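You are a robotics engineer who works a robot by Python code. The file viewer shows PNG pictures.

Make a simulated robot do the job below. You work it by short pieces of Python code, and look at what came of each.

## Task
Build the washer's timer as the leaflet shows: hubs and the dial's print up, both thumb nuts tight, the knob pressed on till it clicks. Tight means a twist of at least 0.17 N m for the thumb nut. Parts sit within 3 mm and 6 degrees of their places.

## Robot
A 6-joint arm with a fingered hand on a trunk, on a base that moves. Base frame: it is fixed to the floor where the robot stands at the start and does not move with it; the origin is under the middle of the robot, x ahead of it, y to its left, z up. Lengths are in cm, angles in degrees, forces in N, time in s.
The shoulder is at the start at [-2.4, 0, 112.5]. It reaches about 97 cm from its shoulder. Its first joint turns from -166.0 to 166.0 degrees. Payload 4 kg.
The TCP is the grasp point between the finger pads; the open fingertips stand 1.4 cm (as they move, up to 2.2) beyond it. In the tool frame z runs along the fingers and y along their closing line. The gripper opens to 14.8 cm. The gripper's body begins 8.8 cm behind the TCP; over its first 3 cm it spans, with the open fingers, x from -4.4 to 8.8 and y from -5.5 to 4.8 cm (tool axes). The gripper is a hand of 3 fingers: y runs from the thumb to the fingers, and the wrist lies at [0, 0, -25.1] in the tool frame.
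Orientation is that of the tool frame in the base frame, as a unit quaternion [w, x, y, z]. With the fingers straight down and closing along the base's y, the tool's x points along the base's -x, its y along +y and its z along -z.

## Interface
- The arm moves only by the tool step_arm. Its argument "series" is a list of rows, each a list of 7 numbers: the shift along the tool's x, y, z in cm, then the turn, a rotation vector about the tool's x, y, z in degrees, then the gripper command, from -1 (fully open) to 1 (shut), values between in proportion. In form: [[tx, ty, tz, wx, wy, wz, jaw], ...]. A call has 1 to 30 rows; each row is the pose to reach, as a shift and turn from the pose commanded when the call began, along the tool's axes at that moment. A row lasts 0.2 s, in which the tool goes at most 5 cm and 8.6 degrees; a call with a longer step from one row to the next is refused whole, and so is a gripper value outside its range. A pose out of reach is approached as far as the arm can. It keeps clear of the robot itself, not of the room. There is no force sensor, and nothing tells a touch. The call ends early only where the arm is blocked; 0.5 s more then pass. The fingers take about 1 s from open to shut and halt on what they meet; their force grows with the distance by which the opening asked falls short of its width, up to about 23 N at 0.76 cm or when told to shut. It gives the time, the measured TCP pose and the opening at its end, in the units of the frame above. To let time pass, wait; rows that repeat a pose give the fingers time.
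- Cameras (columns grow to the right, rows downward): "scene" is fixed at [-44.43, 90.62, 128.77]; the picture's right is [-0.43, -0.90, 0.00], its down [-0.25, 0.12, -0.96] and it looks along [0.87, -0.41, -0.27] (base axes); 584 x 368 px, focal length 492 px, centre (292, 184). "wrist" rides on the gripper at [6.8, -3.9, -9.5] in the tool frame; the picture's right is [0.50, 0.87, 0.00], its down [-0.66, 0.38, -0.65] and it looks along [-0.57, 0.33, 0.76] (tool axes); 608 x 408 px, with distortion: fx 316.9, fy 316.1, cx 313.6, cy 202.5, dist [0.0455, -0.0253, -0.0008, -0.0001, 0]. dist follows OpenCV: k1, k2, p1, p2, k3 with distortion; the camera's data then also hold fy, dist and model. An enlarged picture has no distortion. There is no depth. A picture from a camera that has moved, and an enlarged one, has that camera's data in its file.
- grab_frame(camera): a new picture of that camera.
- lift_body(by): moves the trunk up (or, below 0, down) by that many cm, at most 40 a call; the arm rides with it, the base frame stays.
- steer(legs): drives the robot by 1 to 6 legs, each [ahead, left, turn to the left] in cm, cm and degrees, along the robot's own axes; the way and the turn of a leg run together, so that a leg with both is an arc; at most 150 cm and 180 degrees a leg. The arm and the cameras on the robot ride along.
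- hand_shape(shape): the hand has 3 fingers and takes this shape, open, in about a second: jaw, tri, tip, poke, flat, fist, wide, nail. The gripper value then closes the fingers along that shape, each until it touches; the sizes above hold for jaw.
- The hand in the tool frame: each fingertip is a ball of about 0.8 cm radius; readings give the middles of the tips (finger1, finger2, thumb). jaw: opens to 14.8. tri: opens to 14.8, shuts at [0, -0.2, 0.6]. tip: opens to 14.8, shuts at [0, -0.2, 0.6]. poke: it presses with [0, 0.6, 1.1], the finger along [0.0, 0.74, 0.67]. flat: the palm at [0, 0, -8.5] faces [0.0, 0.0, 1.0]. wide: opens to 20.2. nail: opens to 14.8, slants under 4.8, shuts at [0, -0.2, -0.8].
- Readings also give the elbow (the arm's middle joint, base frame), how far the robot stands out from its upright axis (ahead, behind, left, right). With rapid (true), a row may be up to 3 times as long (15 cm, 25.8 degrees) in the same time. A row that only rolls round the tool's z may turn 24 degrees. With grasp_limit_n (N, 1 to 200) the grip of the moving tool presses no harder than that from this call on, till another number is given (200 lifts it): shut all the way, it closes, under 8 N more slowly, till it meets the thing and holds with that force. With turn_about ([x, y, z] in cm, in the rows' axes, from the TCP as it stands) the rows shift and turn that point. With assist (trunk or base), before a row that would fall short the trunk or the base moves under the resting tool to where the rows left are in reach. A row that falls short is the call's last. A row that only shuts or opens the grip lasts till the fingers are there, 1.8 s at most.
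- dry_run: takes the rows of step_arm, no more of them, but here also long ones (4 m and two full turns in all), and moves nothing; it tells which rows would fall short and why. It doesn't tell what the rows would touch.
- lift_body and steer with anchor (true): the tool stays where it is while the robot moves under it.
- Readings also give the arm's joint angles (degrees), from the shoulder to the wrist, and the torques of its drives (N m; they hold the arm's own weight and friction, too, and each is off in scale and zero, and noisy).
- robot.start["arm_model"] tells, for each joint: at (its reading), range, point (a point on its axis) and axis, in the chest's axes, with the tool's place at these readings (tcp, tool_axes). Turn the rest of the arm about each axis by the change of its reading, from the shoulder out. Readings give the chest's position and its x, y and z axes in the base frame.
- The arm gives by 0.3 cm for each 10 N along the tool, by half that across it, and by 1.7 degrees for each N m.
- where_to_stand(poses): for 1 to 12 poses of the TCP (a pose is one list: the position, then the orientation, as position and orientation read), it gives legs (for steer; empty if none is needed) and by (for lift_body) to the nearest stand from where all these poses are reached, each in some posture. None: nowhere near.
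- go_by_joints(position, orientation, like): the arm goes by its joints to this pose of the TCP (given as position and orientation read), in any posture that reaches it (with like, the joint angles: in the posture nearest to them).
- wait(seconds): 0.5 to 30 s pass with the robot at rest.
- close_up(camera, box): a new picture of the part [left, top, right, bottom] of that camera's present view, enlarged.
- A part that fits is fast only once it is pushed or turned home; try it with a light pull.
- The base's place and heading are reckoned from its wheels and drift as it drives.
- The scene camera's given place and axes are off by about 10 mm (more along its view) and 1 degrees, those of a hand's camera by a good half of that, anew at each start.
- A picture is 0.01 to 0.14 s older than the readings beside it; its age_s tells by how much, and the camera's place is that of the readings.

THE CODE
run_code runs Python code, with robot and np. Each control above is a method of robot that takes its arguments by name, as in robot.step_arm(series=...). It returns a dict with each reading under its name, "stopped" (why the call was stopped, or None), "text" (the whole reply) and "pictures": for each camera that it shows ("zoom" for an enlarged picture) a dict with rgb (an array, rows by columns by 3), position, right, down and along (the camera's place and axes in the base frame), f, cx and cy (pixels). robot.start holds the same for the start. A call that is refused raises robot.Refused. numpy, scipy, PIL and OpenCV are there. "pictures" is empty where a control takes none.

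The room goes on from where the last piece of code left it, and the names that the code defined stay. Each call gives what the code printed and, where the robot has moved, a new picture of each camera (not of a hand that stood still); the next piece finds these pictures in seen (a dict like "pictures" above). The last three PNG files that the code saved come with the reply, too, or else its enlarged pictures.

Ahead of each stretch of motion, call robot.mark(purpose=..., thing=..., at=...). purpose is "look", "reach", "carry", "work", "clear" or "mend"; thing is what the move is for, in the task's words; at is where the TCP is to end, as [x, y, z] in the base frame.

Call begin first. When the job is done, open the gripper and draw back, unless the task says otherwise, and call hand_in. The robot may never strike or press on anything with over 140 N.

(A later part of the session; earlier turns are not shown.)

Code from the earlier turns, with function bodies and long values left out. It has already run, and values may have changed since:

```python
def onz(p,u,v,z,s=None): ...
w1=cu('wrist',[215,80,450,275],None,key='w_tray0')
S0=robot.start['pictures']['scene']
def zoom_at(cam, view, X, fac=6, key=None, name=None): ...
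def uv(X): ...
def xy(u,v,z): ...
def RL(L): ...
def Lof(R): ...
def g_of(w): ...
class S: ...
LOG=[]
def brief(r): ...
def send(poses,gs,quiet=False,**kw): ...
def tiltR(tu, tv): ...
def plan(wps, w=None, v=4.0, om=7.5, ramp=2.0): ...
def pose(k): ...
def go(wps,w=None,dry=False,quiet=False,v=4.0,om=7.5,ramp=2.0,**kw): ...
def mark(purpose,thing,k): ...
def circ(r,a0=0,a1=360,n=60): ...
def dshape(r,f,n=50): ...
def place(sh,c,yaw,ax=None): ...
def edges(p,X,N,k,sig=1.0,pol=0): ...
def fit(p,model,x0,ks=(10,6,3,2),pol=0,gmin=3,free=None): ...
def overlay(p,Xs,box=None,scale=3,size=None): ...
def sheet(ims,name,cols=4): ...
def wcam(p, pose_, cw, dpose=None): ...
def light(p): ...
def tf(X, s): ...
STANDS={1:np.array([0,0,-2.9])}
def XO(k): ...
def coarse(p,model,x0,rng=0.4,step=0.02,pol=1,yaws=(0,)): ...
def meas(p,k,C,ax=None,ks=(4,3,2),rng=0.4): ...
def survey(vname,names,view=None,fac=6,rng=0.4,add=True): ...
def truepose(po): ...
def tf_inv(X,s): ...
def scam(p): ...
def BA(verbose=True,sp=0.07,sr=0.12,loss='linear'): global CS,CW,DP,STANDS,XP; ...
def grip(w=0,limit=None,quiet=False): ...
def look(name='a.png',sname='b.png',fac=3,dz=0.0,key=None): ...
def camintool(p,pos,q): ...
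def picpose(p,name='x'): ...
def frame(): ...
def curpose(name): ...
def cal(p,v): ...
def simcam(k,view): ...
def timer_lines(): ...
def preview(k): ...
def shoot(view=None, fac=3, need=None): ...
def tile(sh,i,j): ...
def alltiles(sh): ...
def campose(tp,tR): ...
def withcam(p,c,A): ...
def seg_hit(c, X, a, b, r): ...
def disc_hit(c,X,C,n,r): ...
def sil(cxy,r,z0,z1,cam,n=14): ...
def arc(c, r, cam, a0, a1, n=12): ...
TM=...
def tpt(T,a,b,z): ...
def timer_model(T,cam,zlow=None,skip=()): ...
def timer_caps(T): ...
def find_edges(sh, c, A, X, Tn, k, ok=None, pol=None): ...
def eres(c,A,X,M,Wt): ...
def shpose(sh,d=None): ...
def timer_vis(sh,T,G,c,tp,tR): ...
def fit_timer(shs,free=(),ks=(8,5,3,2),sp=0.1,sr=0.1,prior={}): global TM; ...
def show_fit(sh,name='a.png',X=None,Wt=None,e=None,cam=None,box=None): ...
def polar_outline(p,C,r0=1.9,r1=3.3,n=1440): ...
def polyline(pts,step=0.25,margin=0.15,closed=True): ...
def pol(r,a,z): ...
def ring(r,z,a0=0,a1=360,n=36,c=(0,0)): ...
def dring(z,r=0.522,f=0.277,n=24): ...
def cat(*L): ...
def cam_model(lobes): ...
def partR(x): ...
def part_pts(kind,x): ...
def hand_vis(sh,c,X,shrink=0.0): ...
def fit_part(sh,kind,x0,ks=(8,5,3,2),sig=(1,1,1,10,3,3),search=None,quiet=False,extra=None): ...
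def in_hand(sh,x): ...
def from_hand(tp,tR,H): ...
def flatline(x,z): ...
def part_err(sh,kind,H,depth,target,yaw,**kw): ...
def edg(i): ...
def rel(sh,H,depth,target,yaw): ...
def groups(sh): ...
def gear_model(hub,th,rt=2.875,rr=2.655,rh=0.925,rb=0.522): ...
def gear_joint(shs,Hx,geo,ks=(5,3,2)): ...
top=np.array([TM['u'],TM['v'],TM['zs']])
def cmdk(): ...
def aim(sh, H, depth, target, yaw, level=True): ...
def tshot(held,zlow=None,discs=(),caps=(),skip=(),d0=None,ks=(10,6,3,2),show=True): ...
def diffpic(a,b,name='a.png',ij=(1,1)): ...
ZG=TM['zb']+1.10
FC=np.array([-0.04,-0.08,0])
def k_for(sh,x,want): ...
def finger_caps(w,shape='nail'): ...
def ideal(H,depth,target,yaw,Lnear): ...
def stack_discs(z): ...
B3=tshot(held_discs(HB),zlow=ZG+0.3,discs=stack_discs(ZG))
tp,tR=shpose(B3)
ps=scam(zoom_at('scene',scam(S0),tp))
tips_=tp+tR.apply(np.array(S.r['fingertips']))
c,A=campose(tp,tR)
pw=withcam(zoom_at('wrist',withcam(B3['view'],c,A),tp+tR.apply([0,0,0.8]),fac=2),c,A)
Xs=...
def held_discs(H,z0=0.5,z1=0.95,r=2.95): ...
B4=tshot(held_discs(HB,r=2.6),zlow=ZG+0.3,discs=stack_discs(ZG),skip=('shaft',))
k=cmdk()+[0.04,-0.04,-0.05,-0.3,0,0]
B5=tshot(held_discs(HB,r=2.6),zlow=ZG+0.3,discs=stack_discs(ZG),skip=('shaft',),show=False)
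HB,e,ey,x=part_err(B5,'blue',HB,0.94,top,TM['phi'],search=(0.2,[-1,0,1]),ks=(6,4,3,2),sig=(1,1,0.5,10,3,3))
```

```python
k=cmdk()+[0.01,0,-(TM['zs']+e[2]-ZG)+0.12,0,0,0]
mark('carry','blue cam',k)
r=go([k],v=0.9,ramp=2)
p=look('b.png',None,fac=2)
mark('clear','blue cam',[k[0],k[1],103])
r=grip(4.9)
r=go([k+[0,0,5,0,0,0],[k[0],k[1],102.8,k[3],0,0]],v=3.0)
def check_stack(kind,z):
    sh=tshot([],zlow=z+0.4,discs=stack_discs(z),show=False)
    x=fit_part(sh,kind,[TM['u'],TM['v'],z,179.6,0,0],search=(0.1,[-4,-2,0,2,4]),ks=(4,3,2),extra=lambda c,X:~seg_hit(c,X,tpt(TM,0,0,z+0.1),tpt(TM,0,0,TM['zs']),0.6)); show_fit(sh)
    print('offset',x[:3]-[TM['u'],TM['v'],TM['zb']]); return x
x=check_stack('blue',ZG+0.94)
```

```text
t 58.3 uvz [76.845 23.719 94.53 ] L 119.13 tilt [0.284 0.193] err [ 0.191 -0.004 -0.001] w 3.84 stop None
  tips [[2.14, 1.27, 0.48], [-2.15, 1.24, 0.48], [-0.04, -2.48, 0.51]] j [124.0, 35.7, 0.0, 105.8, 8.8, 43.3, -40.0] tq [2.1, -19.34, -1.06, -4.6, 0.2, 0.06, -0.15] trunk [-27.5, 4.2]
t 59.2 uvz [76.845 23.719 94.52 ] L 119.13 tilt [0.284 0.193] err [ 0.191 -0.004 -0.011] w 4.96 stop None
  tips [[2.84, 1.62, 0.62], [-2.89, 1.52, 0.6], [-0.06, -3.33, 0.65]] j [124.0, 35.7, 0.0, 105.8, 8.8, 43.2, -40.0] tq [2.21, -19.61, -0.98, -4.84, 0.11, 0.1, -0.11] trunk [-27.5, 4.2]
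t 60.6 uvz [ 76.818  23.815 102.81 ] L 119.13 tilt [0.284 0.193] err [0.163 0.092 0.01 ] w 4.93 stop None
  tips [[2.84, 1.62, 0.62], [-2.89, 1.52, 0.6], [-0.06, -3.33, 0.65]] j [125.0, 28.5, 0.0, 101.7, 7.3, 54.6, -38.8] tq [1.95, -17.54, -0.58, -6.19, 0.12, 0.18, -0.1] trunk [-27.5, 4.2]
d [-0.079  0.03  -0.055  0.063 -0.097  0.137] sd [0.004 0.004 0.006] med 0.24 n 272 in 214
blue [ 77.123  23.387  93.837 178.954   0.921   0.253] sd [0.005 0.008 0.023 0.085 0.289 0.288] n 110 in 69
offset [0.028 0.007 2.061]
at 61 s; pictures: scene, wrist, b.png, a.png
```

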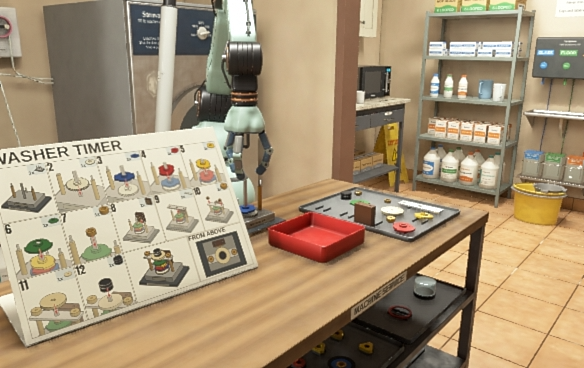

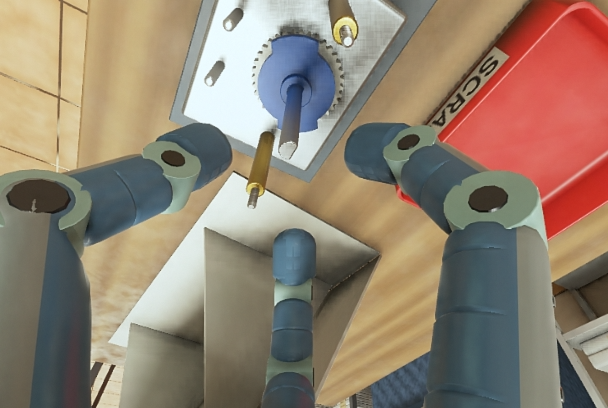

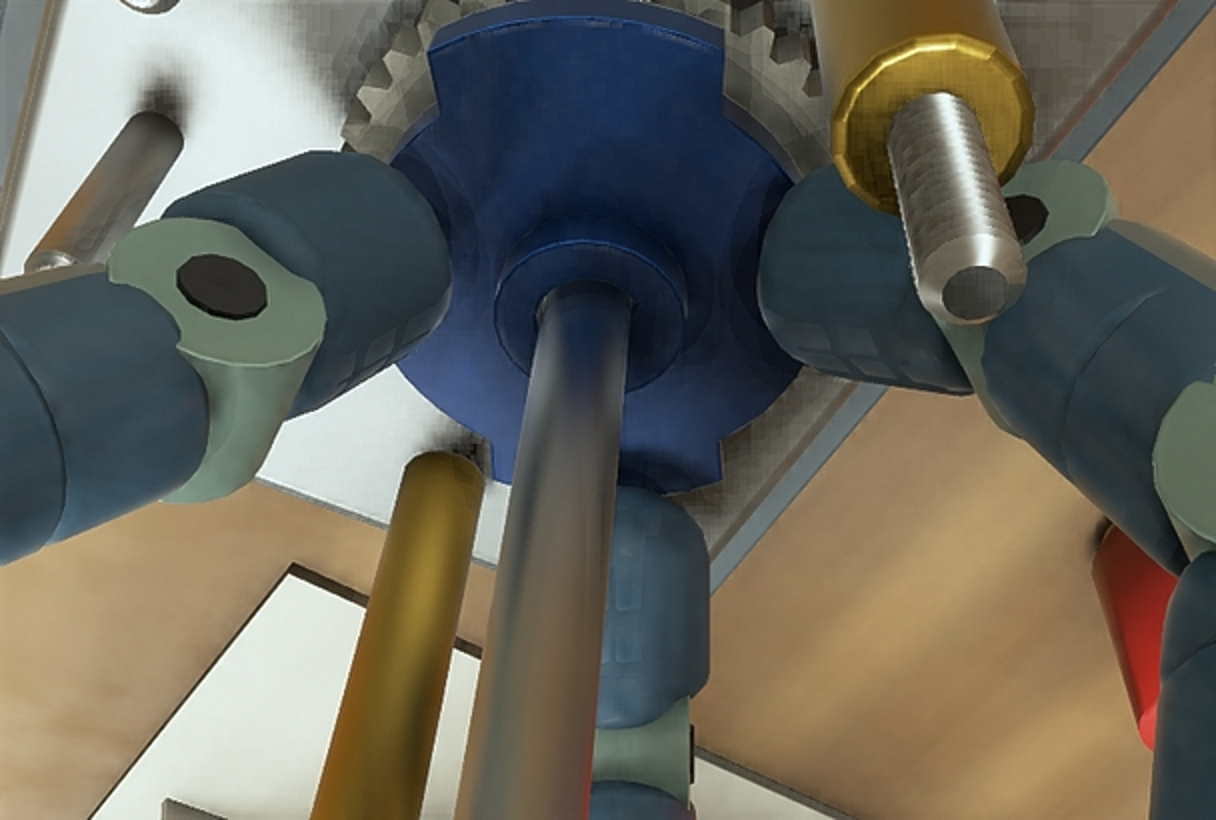

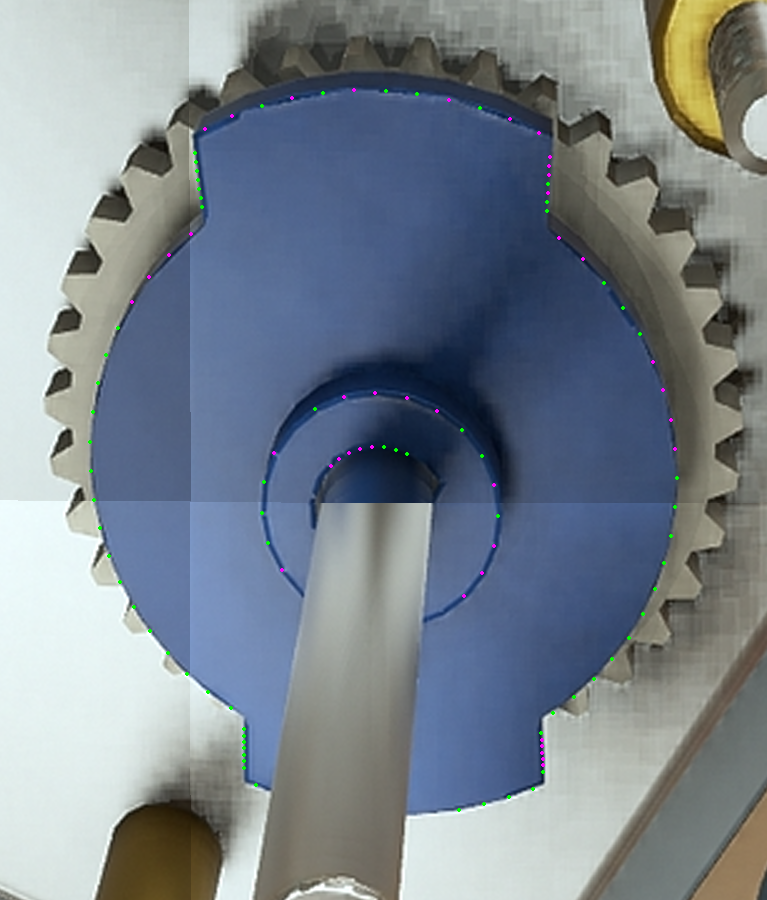

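```python
ZG=TM['zb']+2.05
w1c=cal(w1,'v0')
for px in [(857,113),(500,78),(215,400),(500,757)]: print('tray rim',uv(tf(onz(w1c,*px,89.6),STANDS[2])))
b=uv(XO('red')); print(b); a=np.radians(55)
k=[b[0]-0.35*np.cos(a),b[1]-0.35*np.sin(a),93.6,175]
wps=[[62,12,102,148],[51,2,99,172],k]
go(wps,w=6.0,dry=True)
mark('reach','red cam',[k[0],k[1],91.1])
r=go(wps,w=6.0,v=4.2)
R1=shoot()
x=fit_part(R1,'red',np.r_[b,-65.4,0,0],search=(0.4,[-2,0,2]),ks=(5,3,2),sig=(1,1,0.1,10,0.3,0.3)); show_fit(R1)
print('in hand',in_hand(R1,x)[0],'tcp',uv(R1['pose'][0]),'cmd',cmdk())
```

```text
tray rim [42.124 -1.045 89.6  ]
tray rim [ 42.118 -12.611  89.6  ]
tray rim [ 55.728 -22.275  89.6  ]
tray rim [75.781 -9.719 89.6  ]
[47.386  0.187 90.281]
13 every row is in reach
fingertips at the last pose, as now bent (base frame): [[48.0, 18.5, 93.0], [42.6, 19.9, 93.0], [46.5, 23.9, 93.0]]
t 63.4 uvz [47.234 -0.067 93.56 ] L 174.92 tilt [ 0.256 -0.006] err [ 0.048  0.033 -0.04 ] w 5.97 stop None
  tips [[3.28, 1.88, 0.62], [-3.16, 1.85, 0.56], [0.0, -3.8, 0.6]] j [93.1, 67.9, 0.0, 36.6, 7.8, 76.2, -60.2] tq [3.75, -28.8, -0.92, -6.4, 0.16, 0.08, -0.16] trunk [-27.5, 4.2]
red [ 47.16    0.217  90.392 -65.311   0.101  -0.006] sd [0.006 0.003 0.011 0.061 0.121 0.097] n 155 in 116
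in hand [-0.108 -0.344  3.236] tcp [47.041 -0.124 93.627] cmd [ 47.186  -0.1    93.6   175.      0.      0.   ]
at 63 s; pictures: scene, wrist, a.png
```

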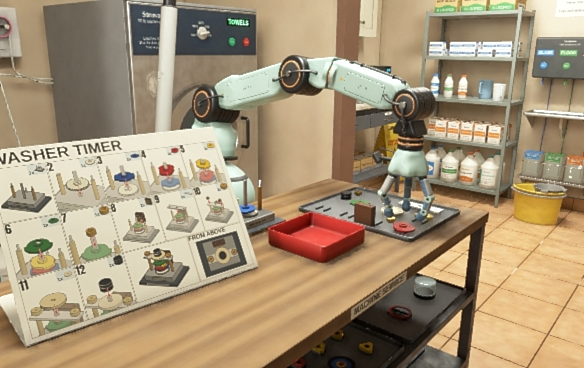

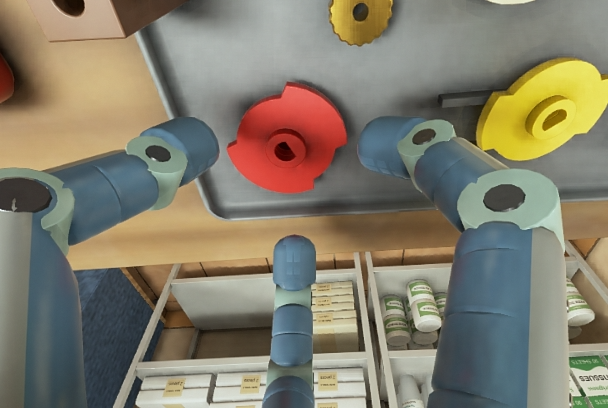

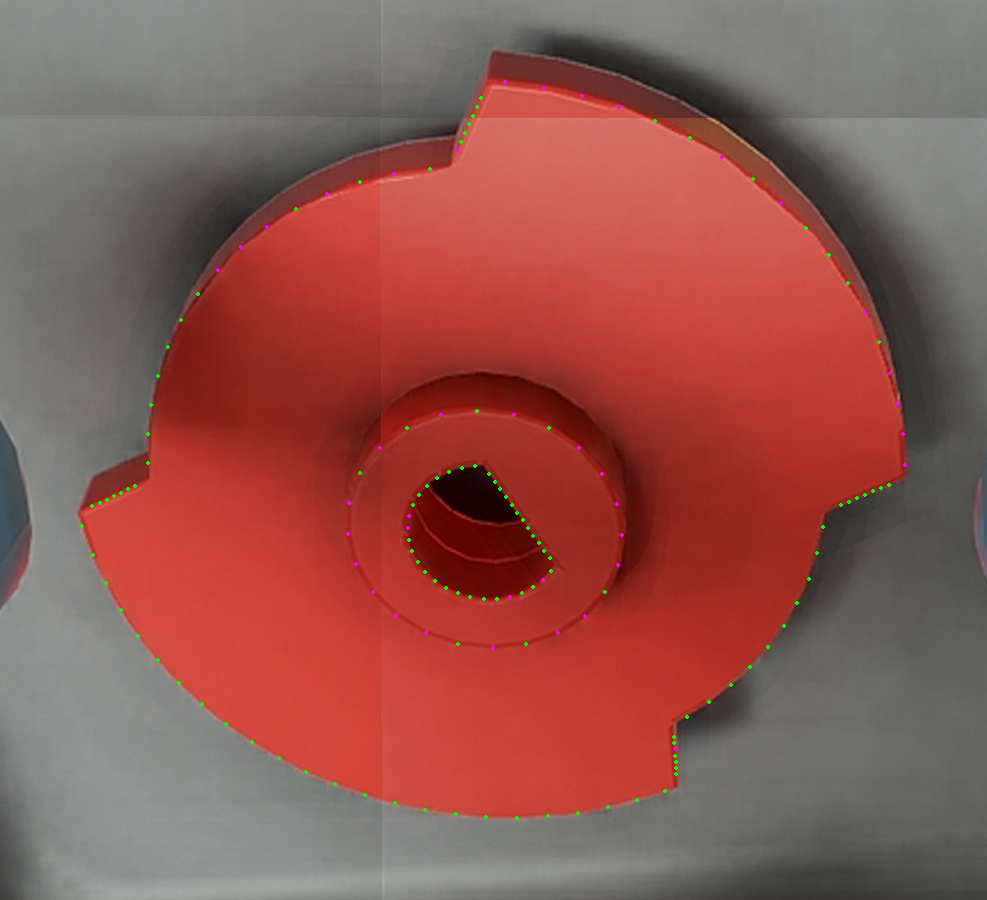

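```python
xr=x.copy()
y0=uv(XO('yellow')); print(y0)
xy_=fit_part(R1,'yellow',np.r_[y0,206,0,-8],search=(0.5,[-4,-2,0,2,4]),ks=(10,6,4,3,2),sig=(1,1,0.5,10,5,5)); show_fit(R1,'c.png'); XY1=xy_.copy(); alltiles(R1)
k=k_for(R1,xr,FC+[0,-0.35,0.66]); print(k)
r=go([k+[0,0,1.2,0,0,0],k],v=1.2,ramp=1.5)
r=grip(0,limit=10)
R2_=shoot()
x2=fit_part(R2_,'red',xr,search=(0.4,[-2,0,2]),ks=(5,3,2),sig=(1,1,0.2,10,1,1)); show_fit(R2_)
HR=in_hand(R2_,x2); print('in hand',HR[0])
zoom_at('scene',scam(S0),R2_['pose'][0],name='b.png');
```

```text
[ 47.748 -11.614  90.021]
yellow [ 47.457 -11.631  90.137 209.84    0.065  -9.127] sd [0.008 0.013 0.017 0.092 0.104 0.107] n 116 in 85
[ 47.088  -0.133  91.024 175.      0.      0.   ]
t 64.5 uvz [47.041 -0.069 91.03 ] L 174.92 tilt [ 0.101 -0.054] err [-0.047  0.064  0.006] w 5.97 stop None
  tips [[3.28, 1.88, 0.62], [-3.16, 1.85, 0.56], [0.0, -3.8, 0.6]] j [92.8, 69.5, 0.0, 37.4, 7.9, 73.7, -60.2] tq [3.77, -29.29, -1.0, -6.21, 0.11, 0.01, -0.15] trunk [-27.5, 4.2]
t 66.0 uvz [47.045 -0.059 91.05 ] L 174.92 tilt [ 0.101 -0.054] err [-0.044  0.074  0.026] w 3.04 stop None
  tips [[1.71, 0.95, 0.35], [-1.63, 0.93, 0.38], [-0.01, -1.77, 0.36]] j [92.8, 69.4, 0.0, 37.5, 7.9, 73.7, -60.2] tq [3.78, -28.66, -0.67, -6.0, 0.13, 0.08, -0.12] trunk [-27.5, 4.2]
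red [ 47.527   0.114  90.382 -66.936   0.165   0.294] sd [0.027 0.009 0.042 0.17  0.765 0.383] n 24 in 12
in hand [ 0.245 -0.48   0.58 ]
at 66 s; pictures: scene, wrist, c.png, a.png, b.png
```

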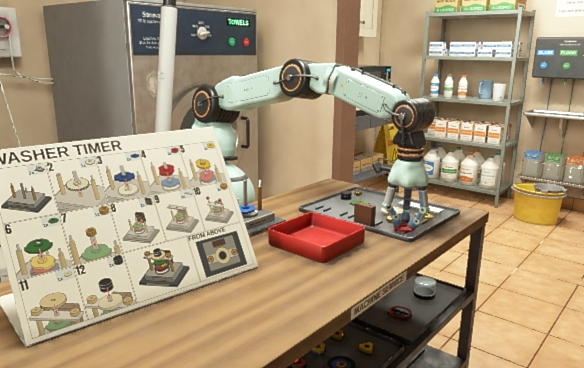

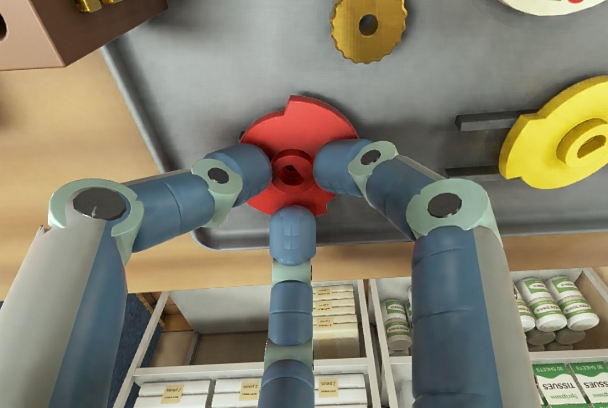

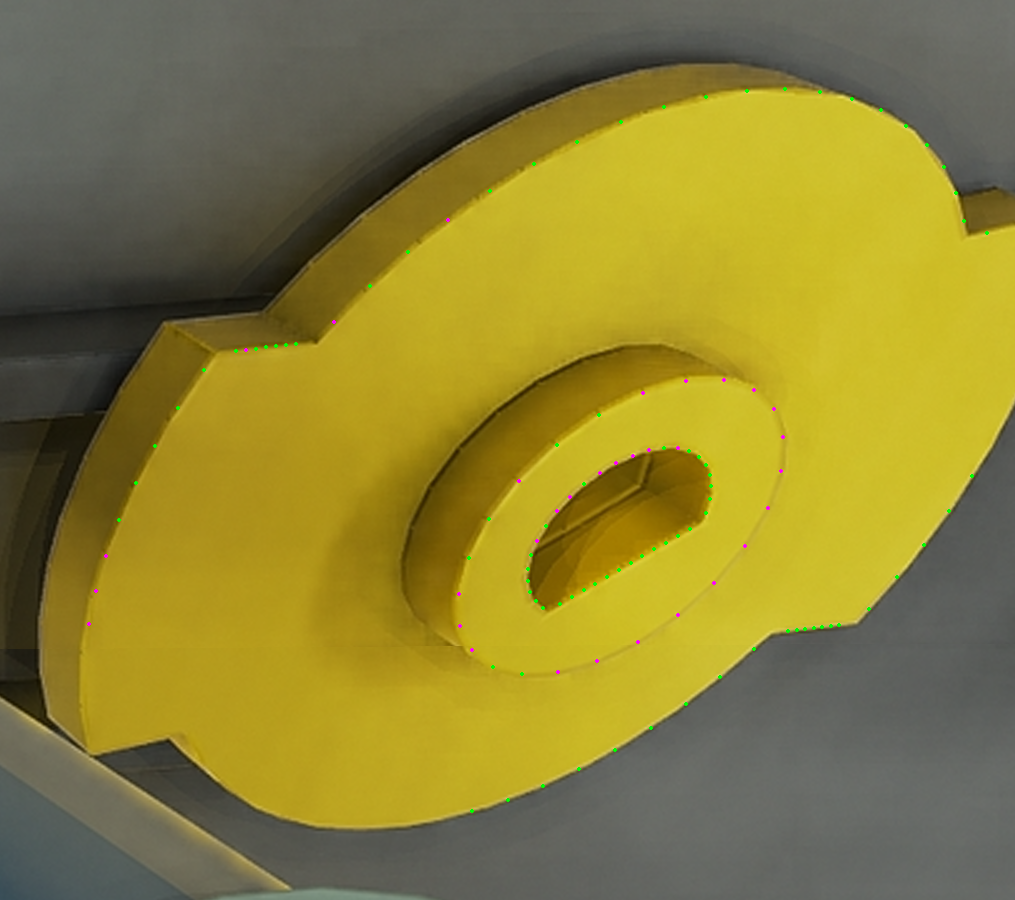

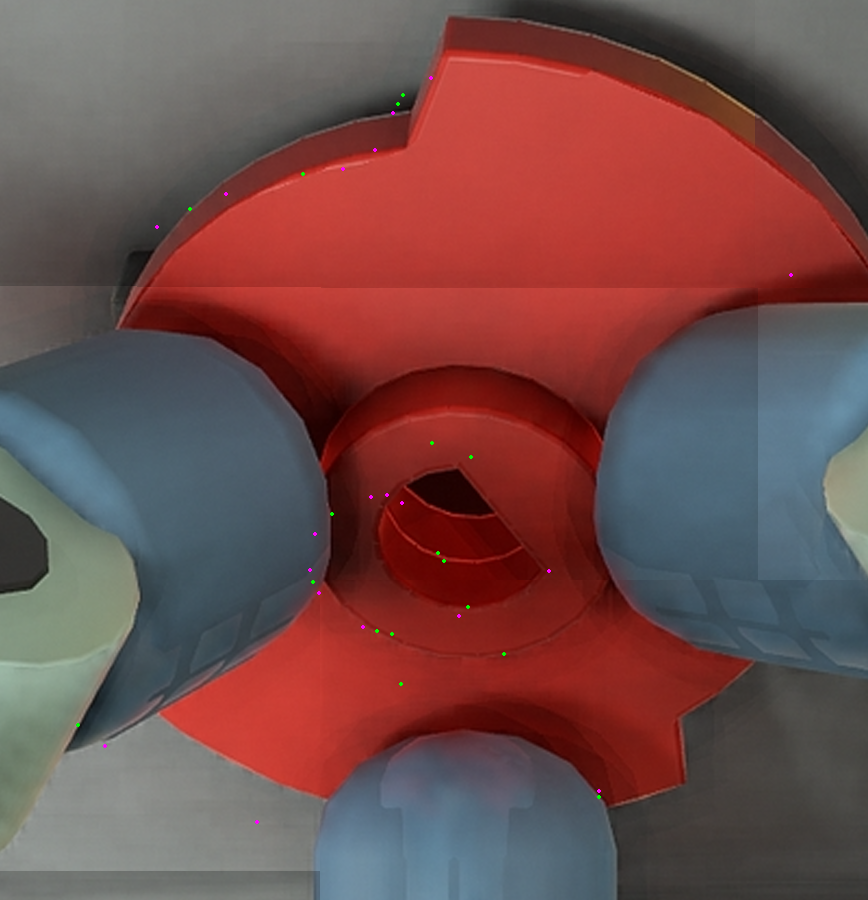

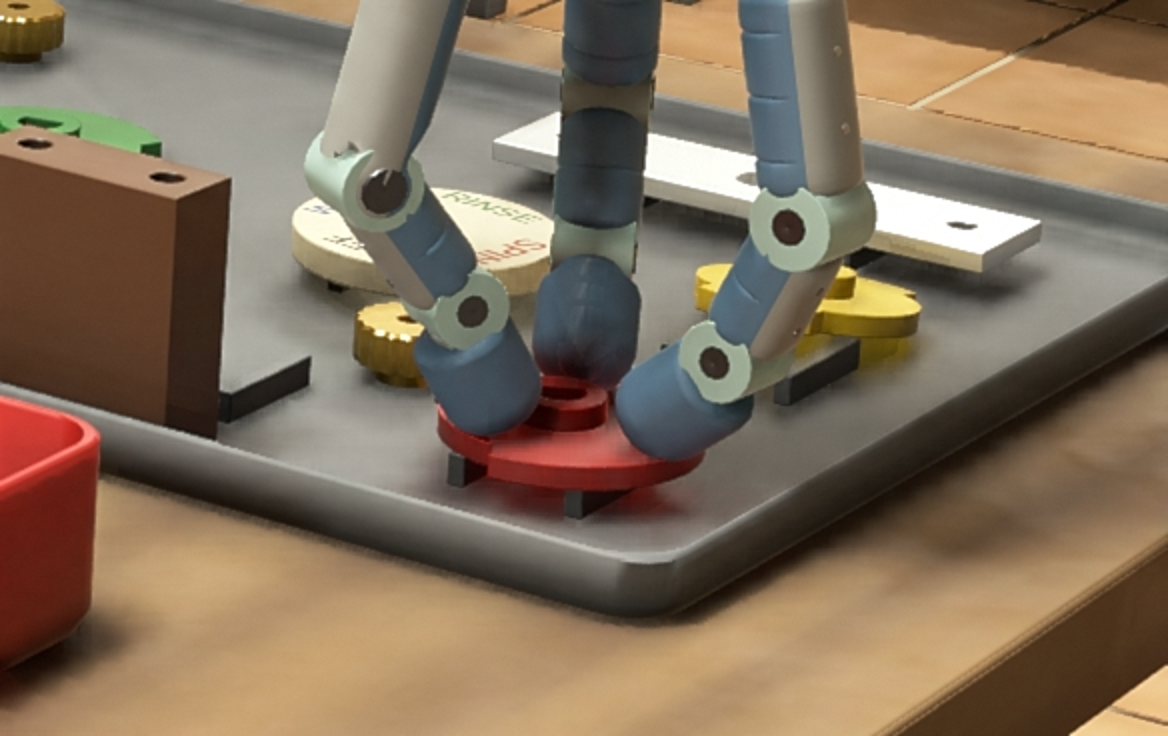

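```python
k=cmdk()+[0,0,1.7,0,0,0]
mark('mend','red cam',k)
r=go([k],w=6.0,v=0.7,ramp=1)
r=robot.hand_shape(shape='nail'); S.g=-1.0; S.r=r
r=grip(6.0)
R3=shoot()
x=fit_part(R3,'red',xr,search=(0.5,[-4,-2,0,2,4]),ks=(5,3,2),sig=(1,1,0.1,10,0.3,0.3)); show_fit(R3)
print('in hand',in_hand(R3,x)[0])
zoom_at('scene',scam(S0),R3['pose'][0],name='b.png');
```

```text
t 67.6 uvz [47.116 -0.012 92.77 ] L 174.92 tilt [ 0.101 -0.054] err [0.028 0.121 0.046] w 5.92 stop None
  tips [[3.16, 1.95, 0.64], [-3.26, 1.76, 0.6], [0.0, -3.8, 0.58]] j [93.0, 68.2, 0.0, 37.3, 7.9, 75.1, -60.2] tq [3.71, -29.4, -0.63, -6.21, 0.12, 0.13, -0.17] trunk [-27.5, 4.2]
t 71.1 uvz [47.129 -0.006 92.8  ] L 174.92 tilt [ 0.101 -0.054] err [0.041 0.127 0.076] w 5.95 stop None
  tips [[3.18, 1.87, -0.11], [-3.33, 1.88, -0.04], [0.0, -3.86, -0.07]] j [93.0, 68.2, 0.0, 37.3, 7.9, 75.2, -60.2] tq [3.43, -28.41, -0.79, -6.44, 0.12, 0.11, -0.12] trunk [-27.5, 4.2]
red [ 47.401  -0.091  90.092 -61.713   0.      0.191] sd [0.008 0.003 0.013 0.185 0.129 0.126] n 122 in 73
in hand [ 0.146 -0.172  2.479]
at 71 s; pictures: scene, wrist, a.png, b.png
```

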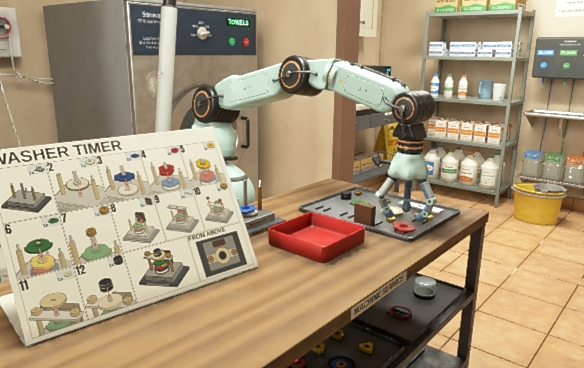

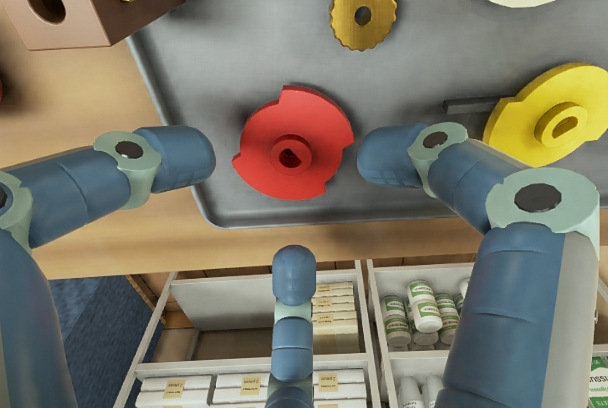

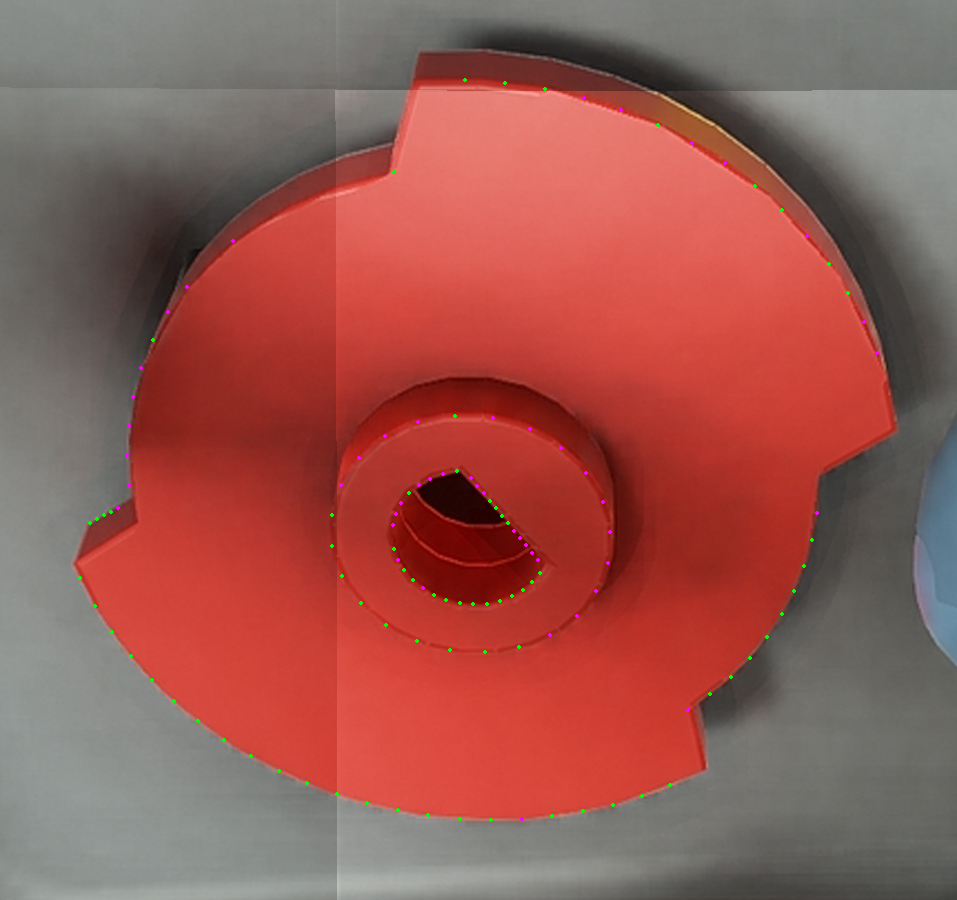

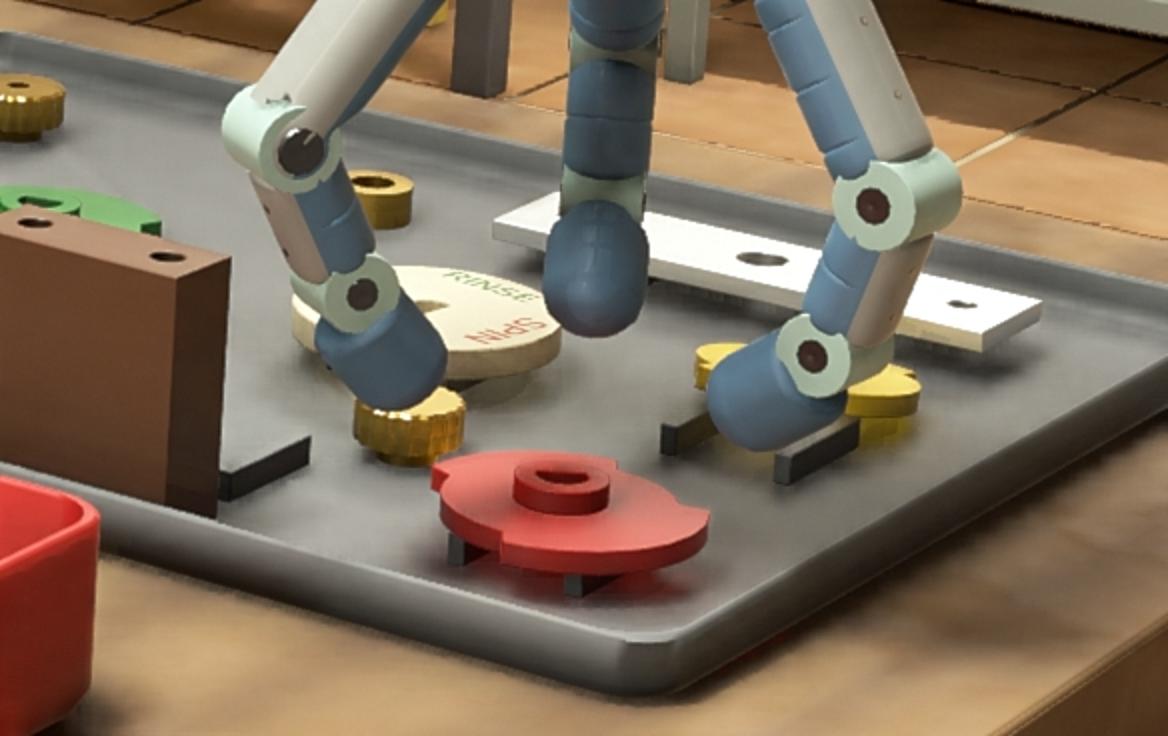

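```python
x=fit_part(R3,'red',np.r_[xr[:2],R3['pose'][0][2]-2.2,-58,0,0],search=(0.5,[-3,-2,-1,0,1,2,3]),ks=(6,4,3,2),sig=(1,1,0.3,10,0.3,0.3)); show_fit(R3,'c.png')
print('in hand',in_hand(R3,x)[0]); xr=x.copy()
def k_grasp(sh,x,want,L,t=(0,0)):
    # command that brings the part's top centre to `want` in the tool frame, with the hand at L and leaning t
    tp,tR=shpose(sh); R_=tiltR(*t)*RL(L); tp2=xy(*x[:3])-R_.apply(want)
    return np.r_[uv(sh['cmd'][0]+tp2-tp),L,t]
Lg=60+(x[3]-179.6+360)
k=k_grasp(R3,x,FC+[0,0,-0.47],Lg); print(k)
mark('reach','red cam',k)
k1=k+[0,0,1.7,0,0,0]
r=go([k1],w=2.9,v=0.4,om=2,ramp=1)
r=go([k],v=0.8,ramp=1.5)
r=grip(0,limit=6)
R4=shoot()
x2=fit_part(R4,'red',xr,search=(0.4,[-2,0,2]),ks=(5,3,2),sig=(1,1,0.2,10,1,1)); show_fit(R4)
HR=in_hand(R4,x2); print('in hand',HR[0])
zoom_at('scene',scam(S0),R4['pose'][0],name='b.png');
```

```text
red [ 47.377  -0.093  90.063 -57.415   0.003   0.039] sd [0.006 0.003 0.011 0.076 0.117 0.107] n 146 in 105
in hand [ 0.128 -0.157  2.508]
[ 47.292  -0.171  89.746 182.985   0.      0.   ]
t 72.6 uvz [47.398 -0.087 91.37 ] L 182.99 tilt [ 0.209 -0.093] err [ 0.106  0.084 -0.076] w 2.9 stop None
  tips [[1.73, 1.09, -0.8], [-1.91, 1.08, -0.73], [0.01, -2.35, -0.84]] j [92.8, 68.3, 0.0, 39.4, 8.0, 73.1, -68.5] tq [3.51, -28.99, -0.74, -6.37, 0.04, 0.08, -0.07] trunk [-27.5, 4.2]
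t 73.7 uvz [47.319 -0.153 89.6  ] L 182.87 tilt [ 0.209 -0.093] err [ 0.028  0.018 -0.146] w 2.84 stop None
  tips [[1.91, 1.09, -0.78], [-1.91, 1.08, -0.73], [-0.08, -2.2, -0.78]] j [92.7, 69.4, 0.0, 39.8, 8.1, 71.4, -68.6] tq [3.7, -29.31, -0.91, -6.09, 0.13, 0.01, -0.18] trunk [-27.5, 4.2]
t 75.0 uvz [47.543 -0.099 89.75 ] L 182.87 tilt [ 0.209 -0.093] err [0.251 0.072 0.004] w 1.31 stop None
  tips [[1.19, 0.66, -0.91], [-1.32, 0.68, -0.87], [0.0, -1.53, -0.72]] j [92.7, 69.4, 0.0, 39.8, 8.1, 71.5, -68.6] tq [3.3, -26.92, -0.76, -6.11, 0.08, 0.12, -0.1] trunk [-27.5, 4.2]
red [ 47.325  -0.067  90.159 -57.199   0.026  -0.057] sd [0.013 0.002 0.018 0.073 0.191 0.139] n 69 in 55
in hand [-0.059 -0.037 -0.468]
at 75 s; pictures: scene, wrist, c.png, a.png, b.png
```

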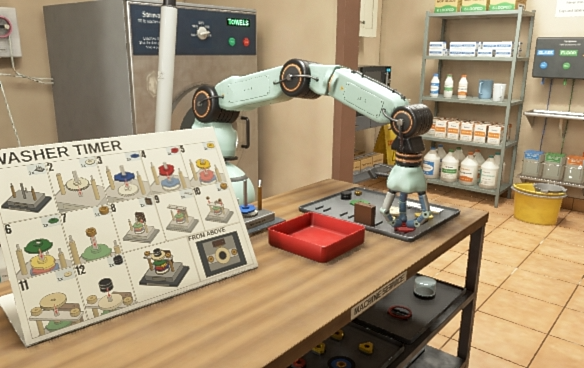

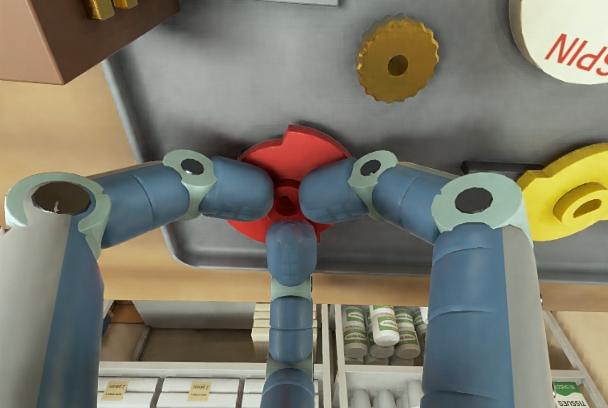

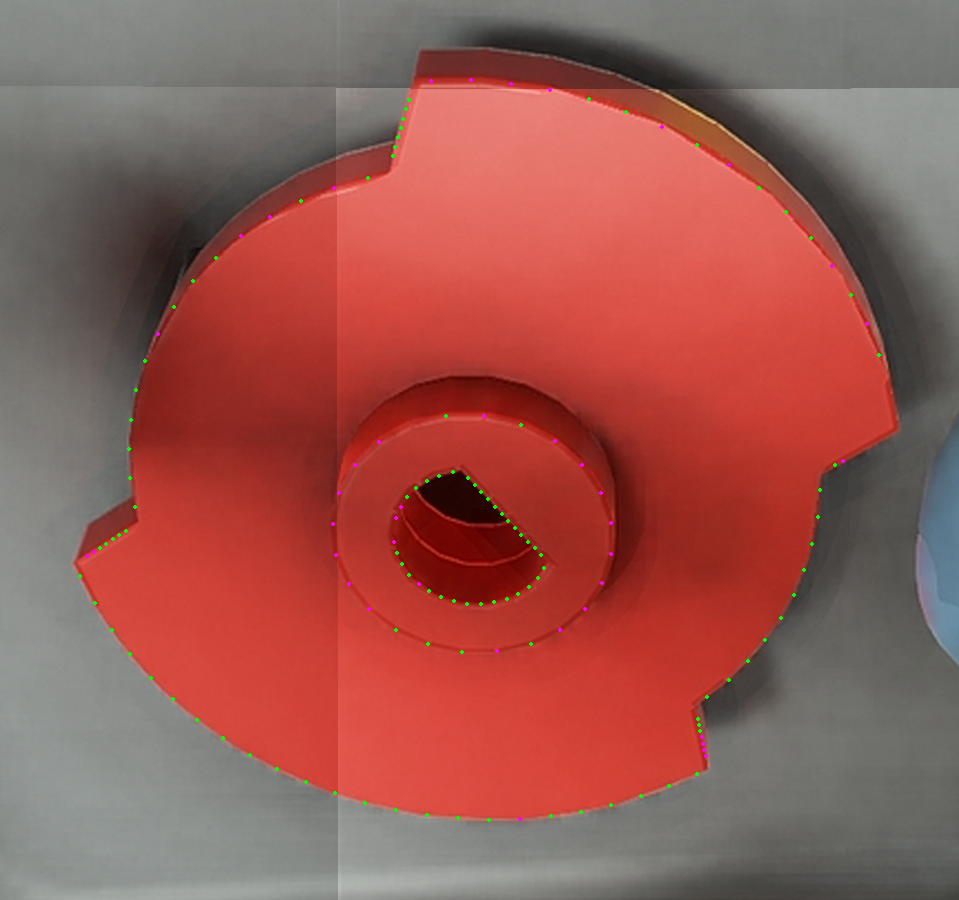

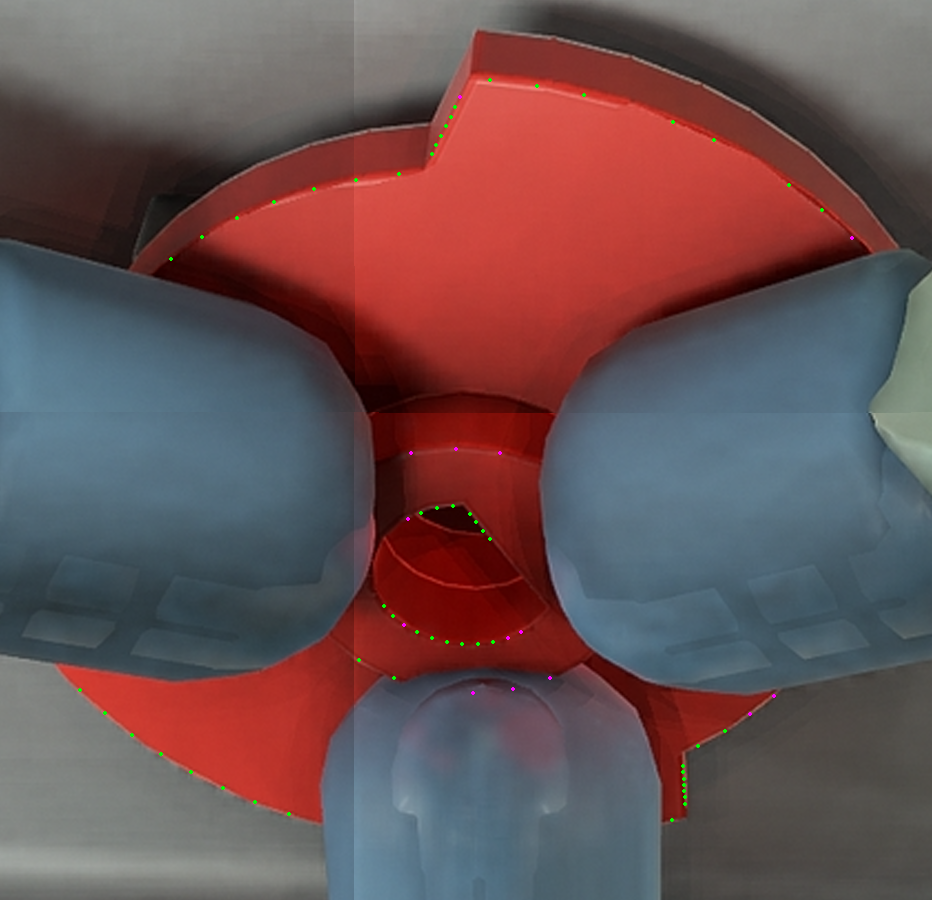

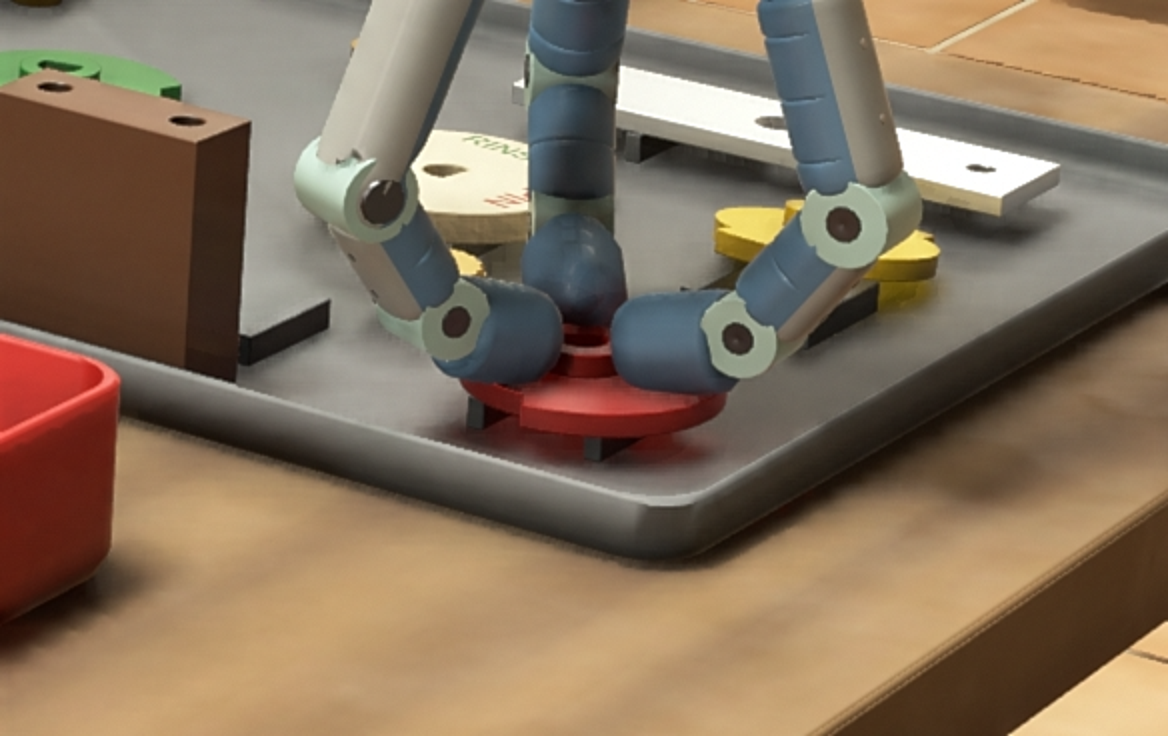

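```python
c=cmdk(); mark('carry','red cam',[TM['u'],TM['v'],95])
r=go([c+[0.1,0,2.4,0,0,0]],v=0.8,ramp=1)
R5=shoot(); tp,tR=shpose(R5)
x=fit_part(R5,'red',from_hand(tp,tR,HR),search=(0.3,[-2,0,2]),ks=(5,3,2),sig=(1,1,0.3,10,2,2)); show_fit(R5)
HR=in_hand(R5,x); print('in hand',HR[0])
```

```text
t 76.5 uvz [47.446 -0.212 92.22 ] L 182.87 tilt [ 0.209 -0.093] err [ 0.055 -0.041  0.074] w 1.31 stop None
  tips [[1.21, 0.7, -0.75], [-1.18, 0.65, -0.77], [0.0, -1.53, -0.72]] j [92.9, 67.7, 0.0, 39.3, 8.0, 73.7, -68.5] tq [3.57, -27.93, -0.93, -6.68, 0.09, 0.17, -0.13] trunk [-27.5, 4.2]
red [ 47.301  -0.021  92.506 -57.164   1.183  -0.386] sd [0.013 0.003 0.018 0.075 0.212 0.171] n 70 in 50
in hand [-0.06  -0.059 -0.365]
at 76 s; pictures: scene, wrist, a.png
```

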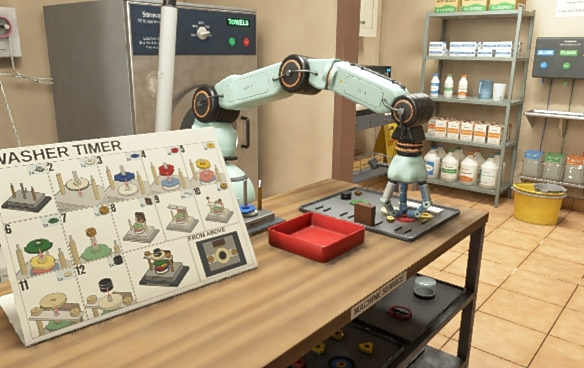

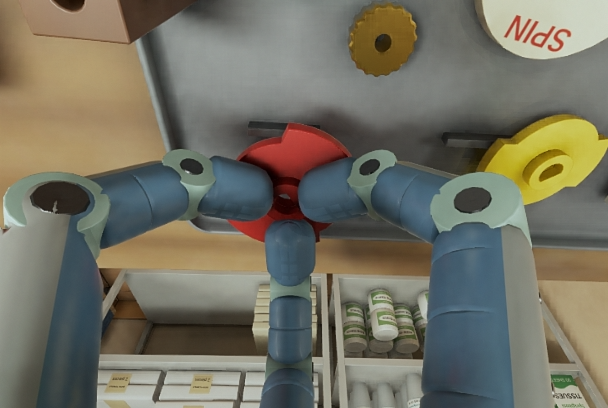

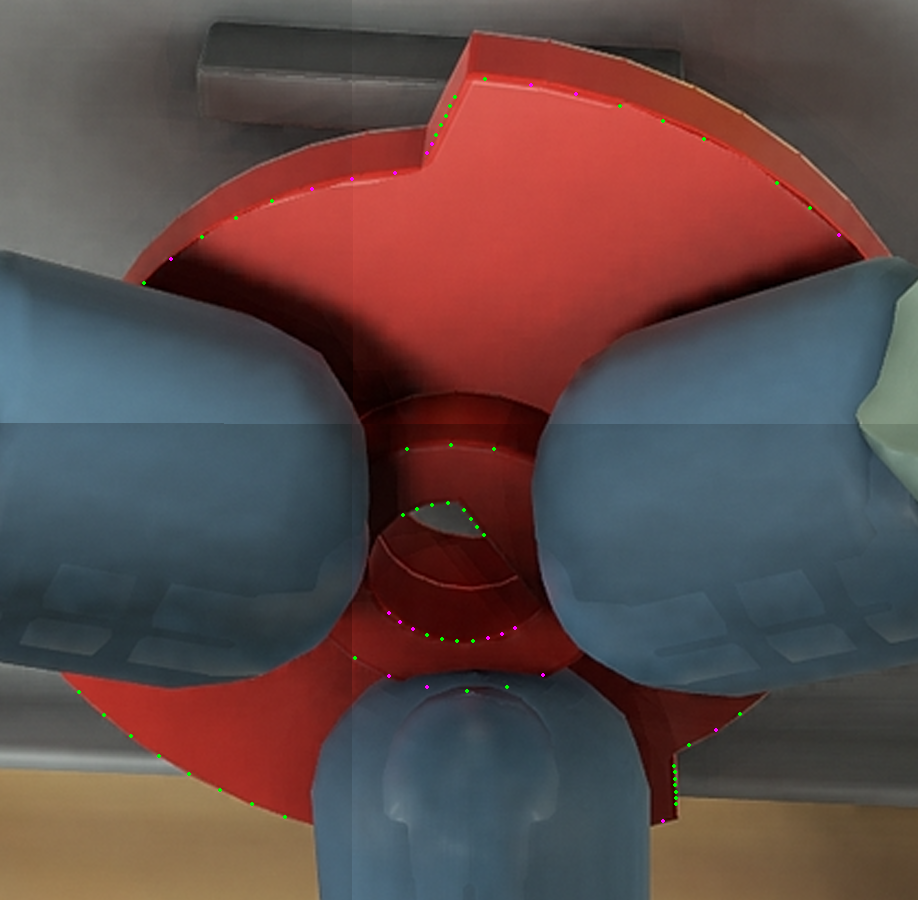

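```python
def carry_to_shaft(H,depth,Lnear,mid,gap=0.45):
    k=ideal(H,depth,top+[0,0,gap],TM['phi'],Lnear); print(k)
    d=np.array(mid[-1][:2])-k[:2]; d/=np.linalg.norm(d); sL=np.sign(mid[-1][3]-k[3])
    wps=list(mid)+[k+[4*d[0],4*d[1],2.0,6*sL,0,0],k+[0,0,0.9,0,0,0],k]
    return go(wps,v=3.8,om=7.5)
r=carry_to_shaft(HR,0.94,60,[[49.5,0.8,97,175],[61,10,102.5,125]])
def hover_check(kind,H,depth=0.94,name='b.png',r=2.75,**kw):
    sh=tshot(held_discs(H,r=r),zlow=ZG+0.3,discs=stack_discs(ZG),skip=('shaft',),show=False)
    H,e,ey,x=part_err(sh,kind,H,depth,top,TM['phi'],search=(0.3,[-2,-1,0,1,2]),ks=(6,4,3,2),sig=(1,1,0.5,10,2,2),**kw); show_fit(sh,name)
    return sh,H,e,ey
R6,HR,e,ey=hover_check('red',HR)
```

```text
[ 77.007  23.395 101.339  59.78   -1.07   -0.969]
t 81.0 uvz [ 76.927  23.26  101.35 ] L 59.74 tilt [-0.843 -0.985] err [-0.08  -0.135  0.011] w 1.28 stop None
  tips [[1.36, 0.49, -0.79], [-1.18, 0.65, -0.77], [0.0, -1.53, -0.72]] j [125.4, 28.9, 0.0, 104.1, 9.6, 51.6, 18.4] tq [1.73, -17.73, -1.16, -5.72, 0.15, 0.01, -0.07] trunk [-27.5, 4.2]
d [-0.067 -0.036 -0.023  0.121 -0.056  0.058] sd [0.004 0.004 0.008] med 0.11 n 121 in 112
red [ 77.023  23.205 101.686 180.429  -0.692  -1.825] sd [0.007 0.009 0.016 0.068 0.139 0.204] n 62 in 52
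in hand [ 0.025 -0.087 -0.437] | foot-target [-0.06  -0.146  0.433] yaw err 0.83 part lean [-0.692 -1.825] | tcp-cmd [-0.011 -0.109 -0.091] L-cmd 0.02 tool tilt [-0.829 -0.905]
at 81 s; pictures: scene, wrist, b.png
```

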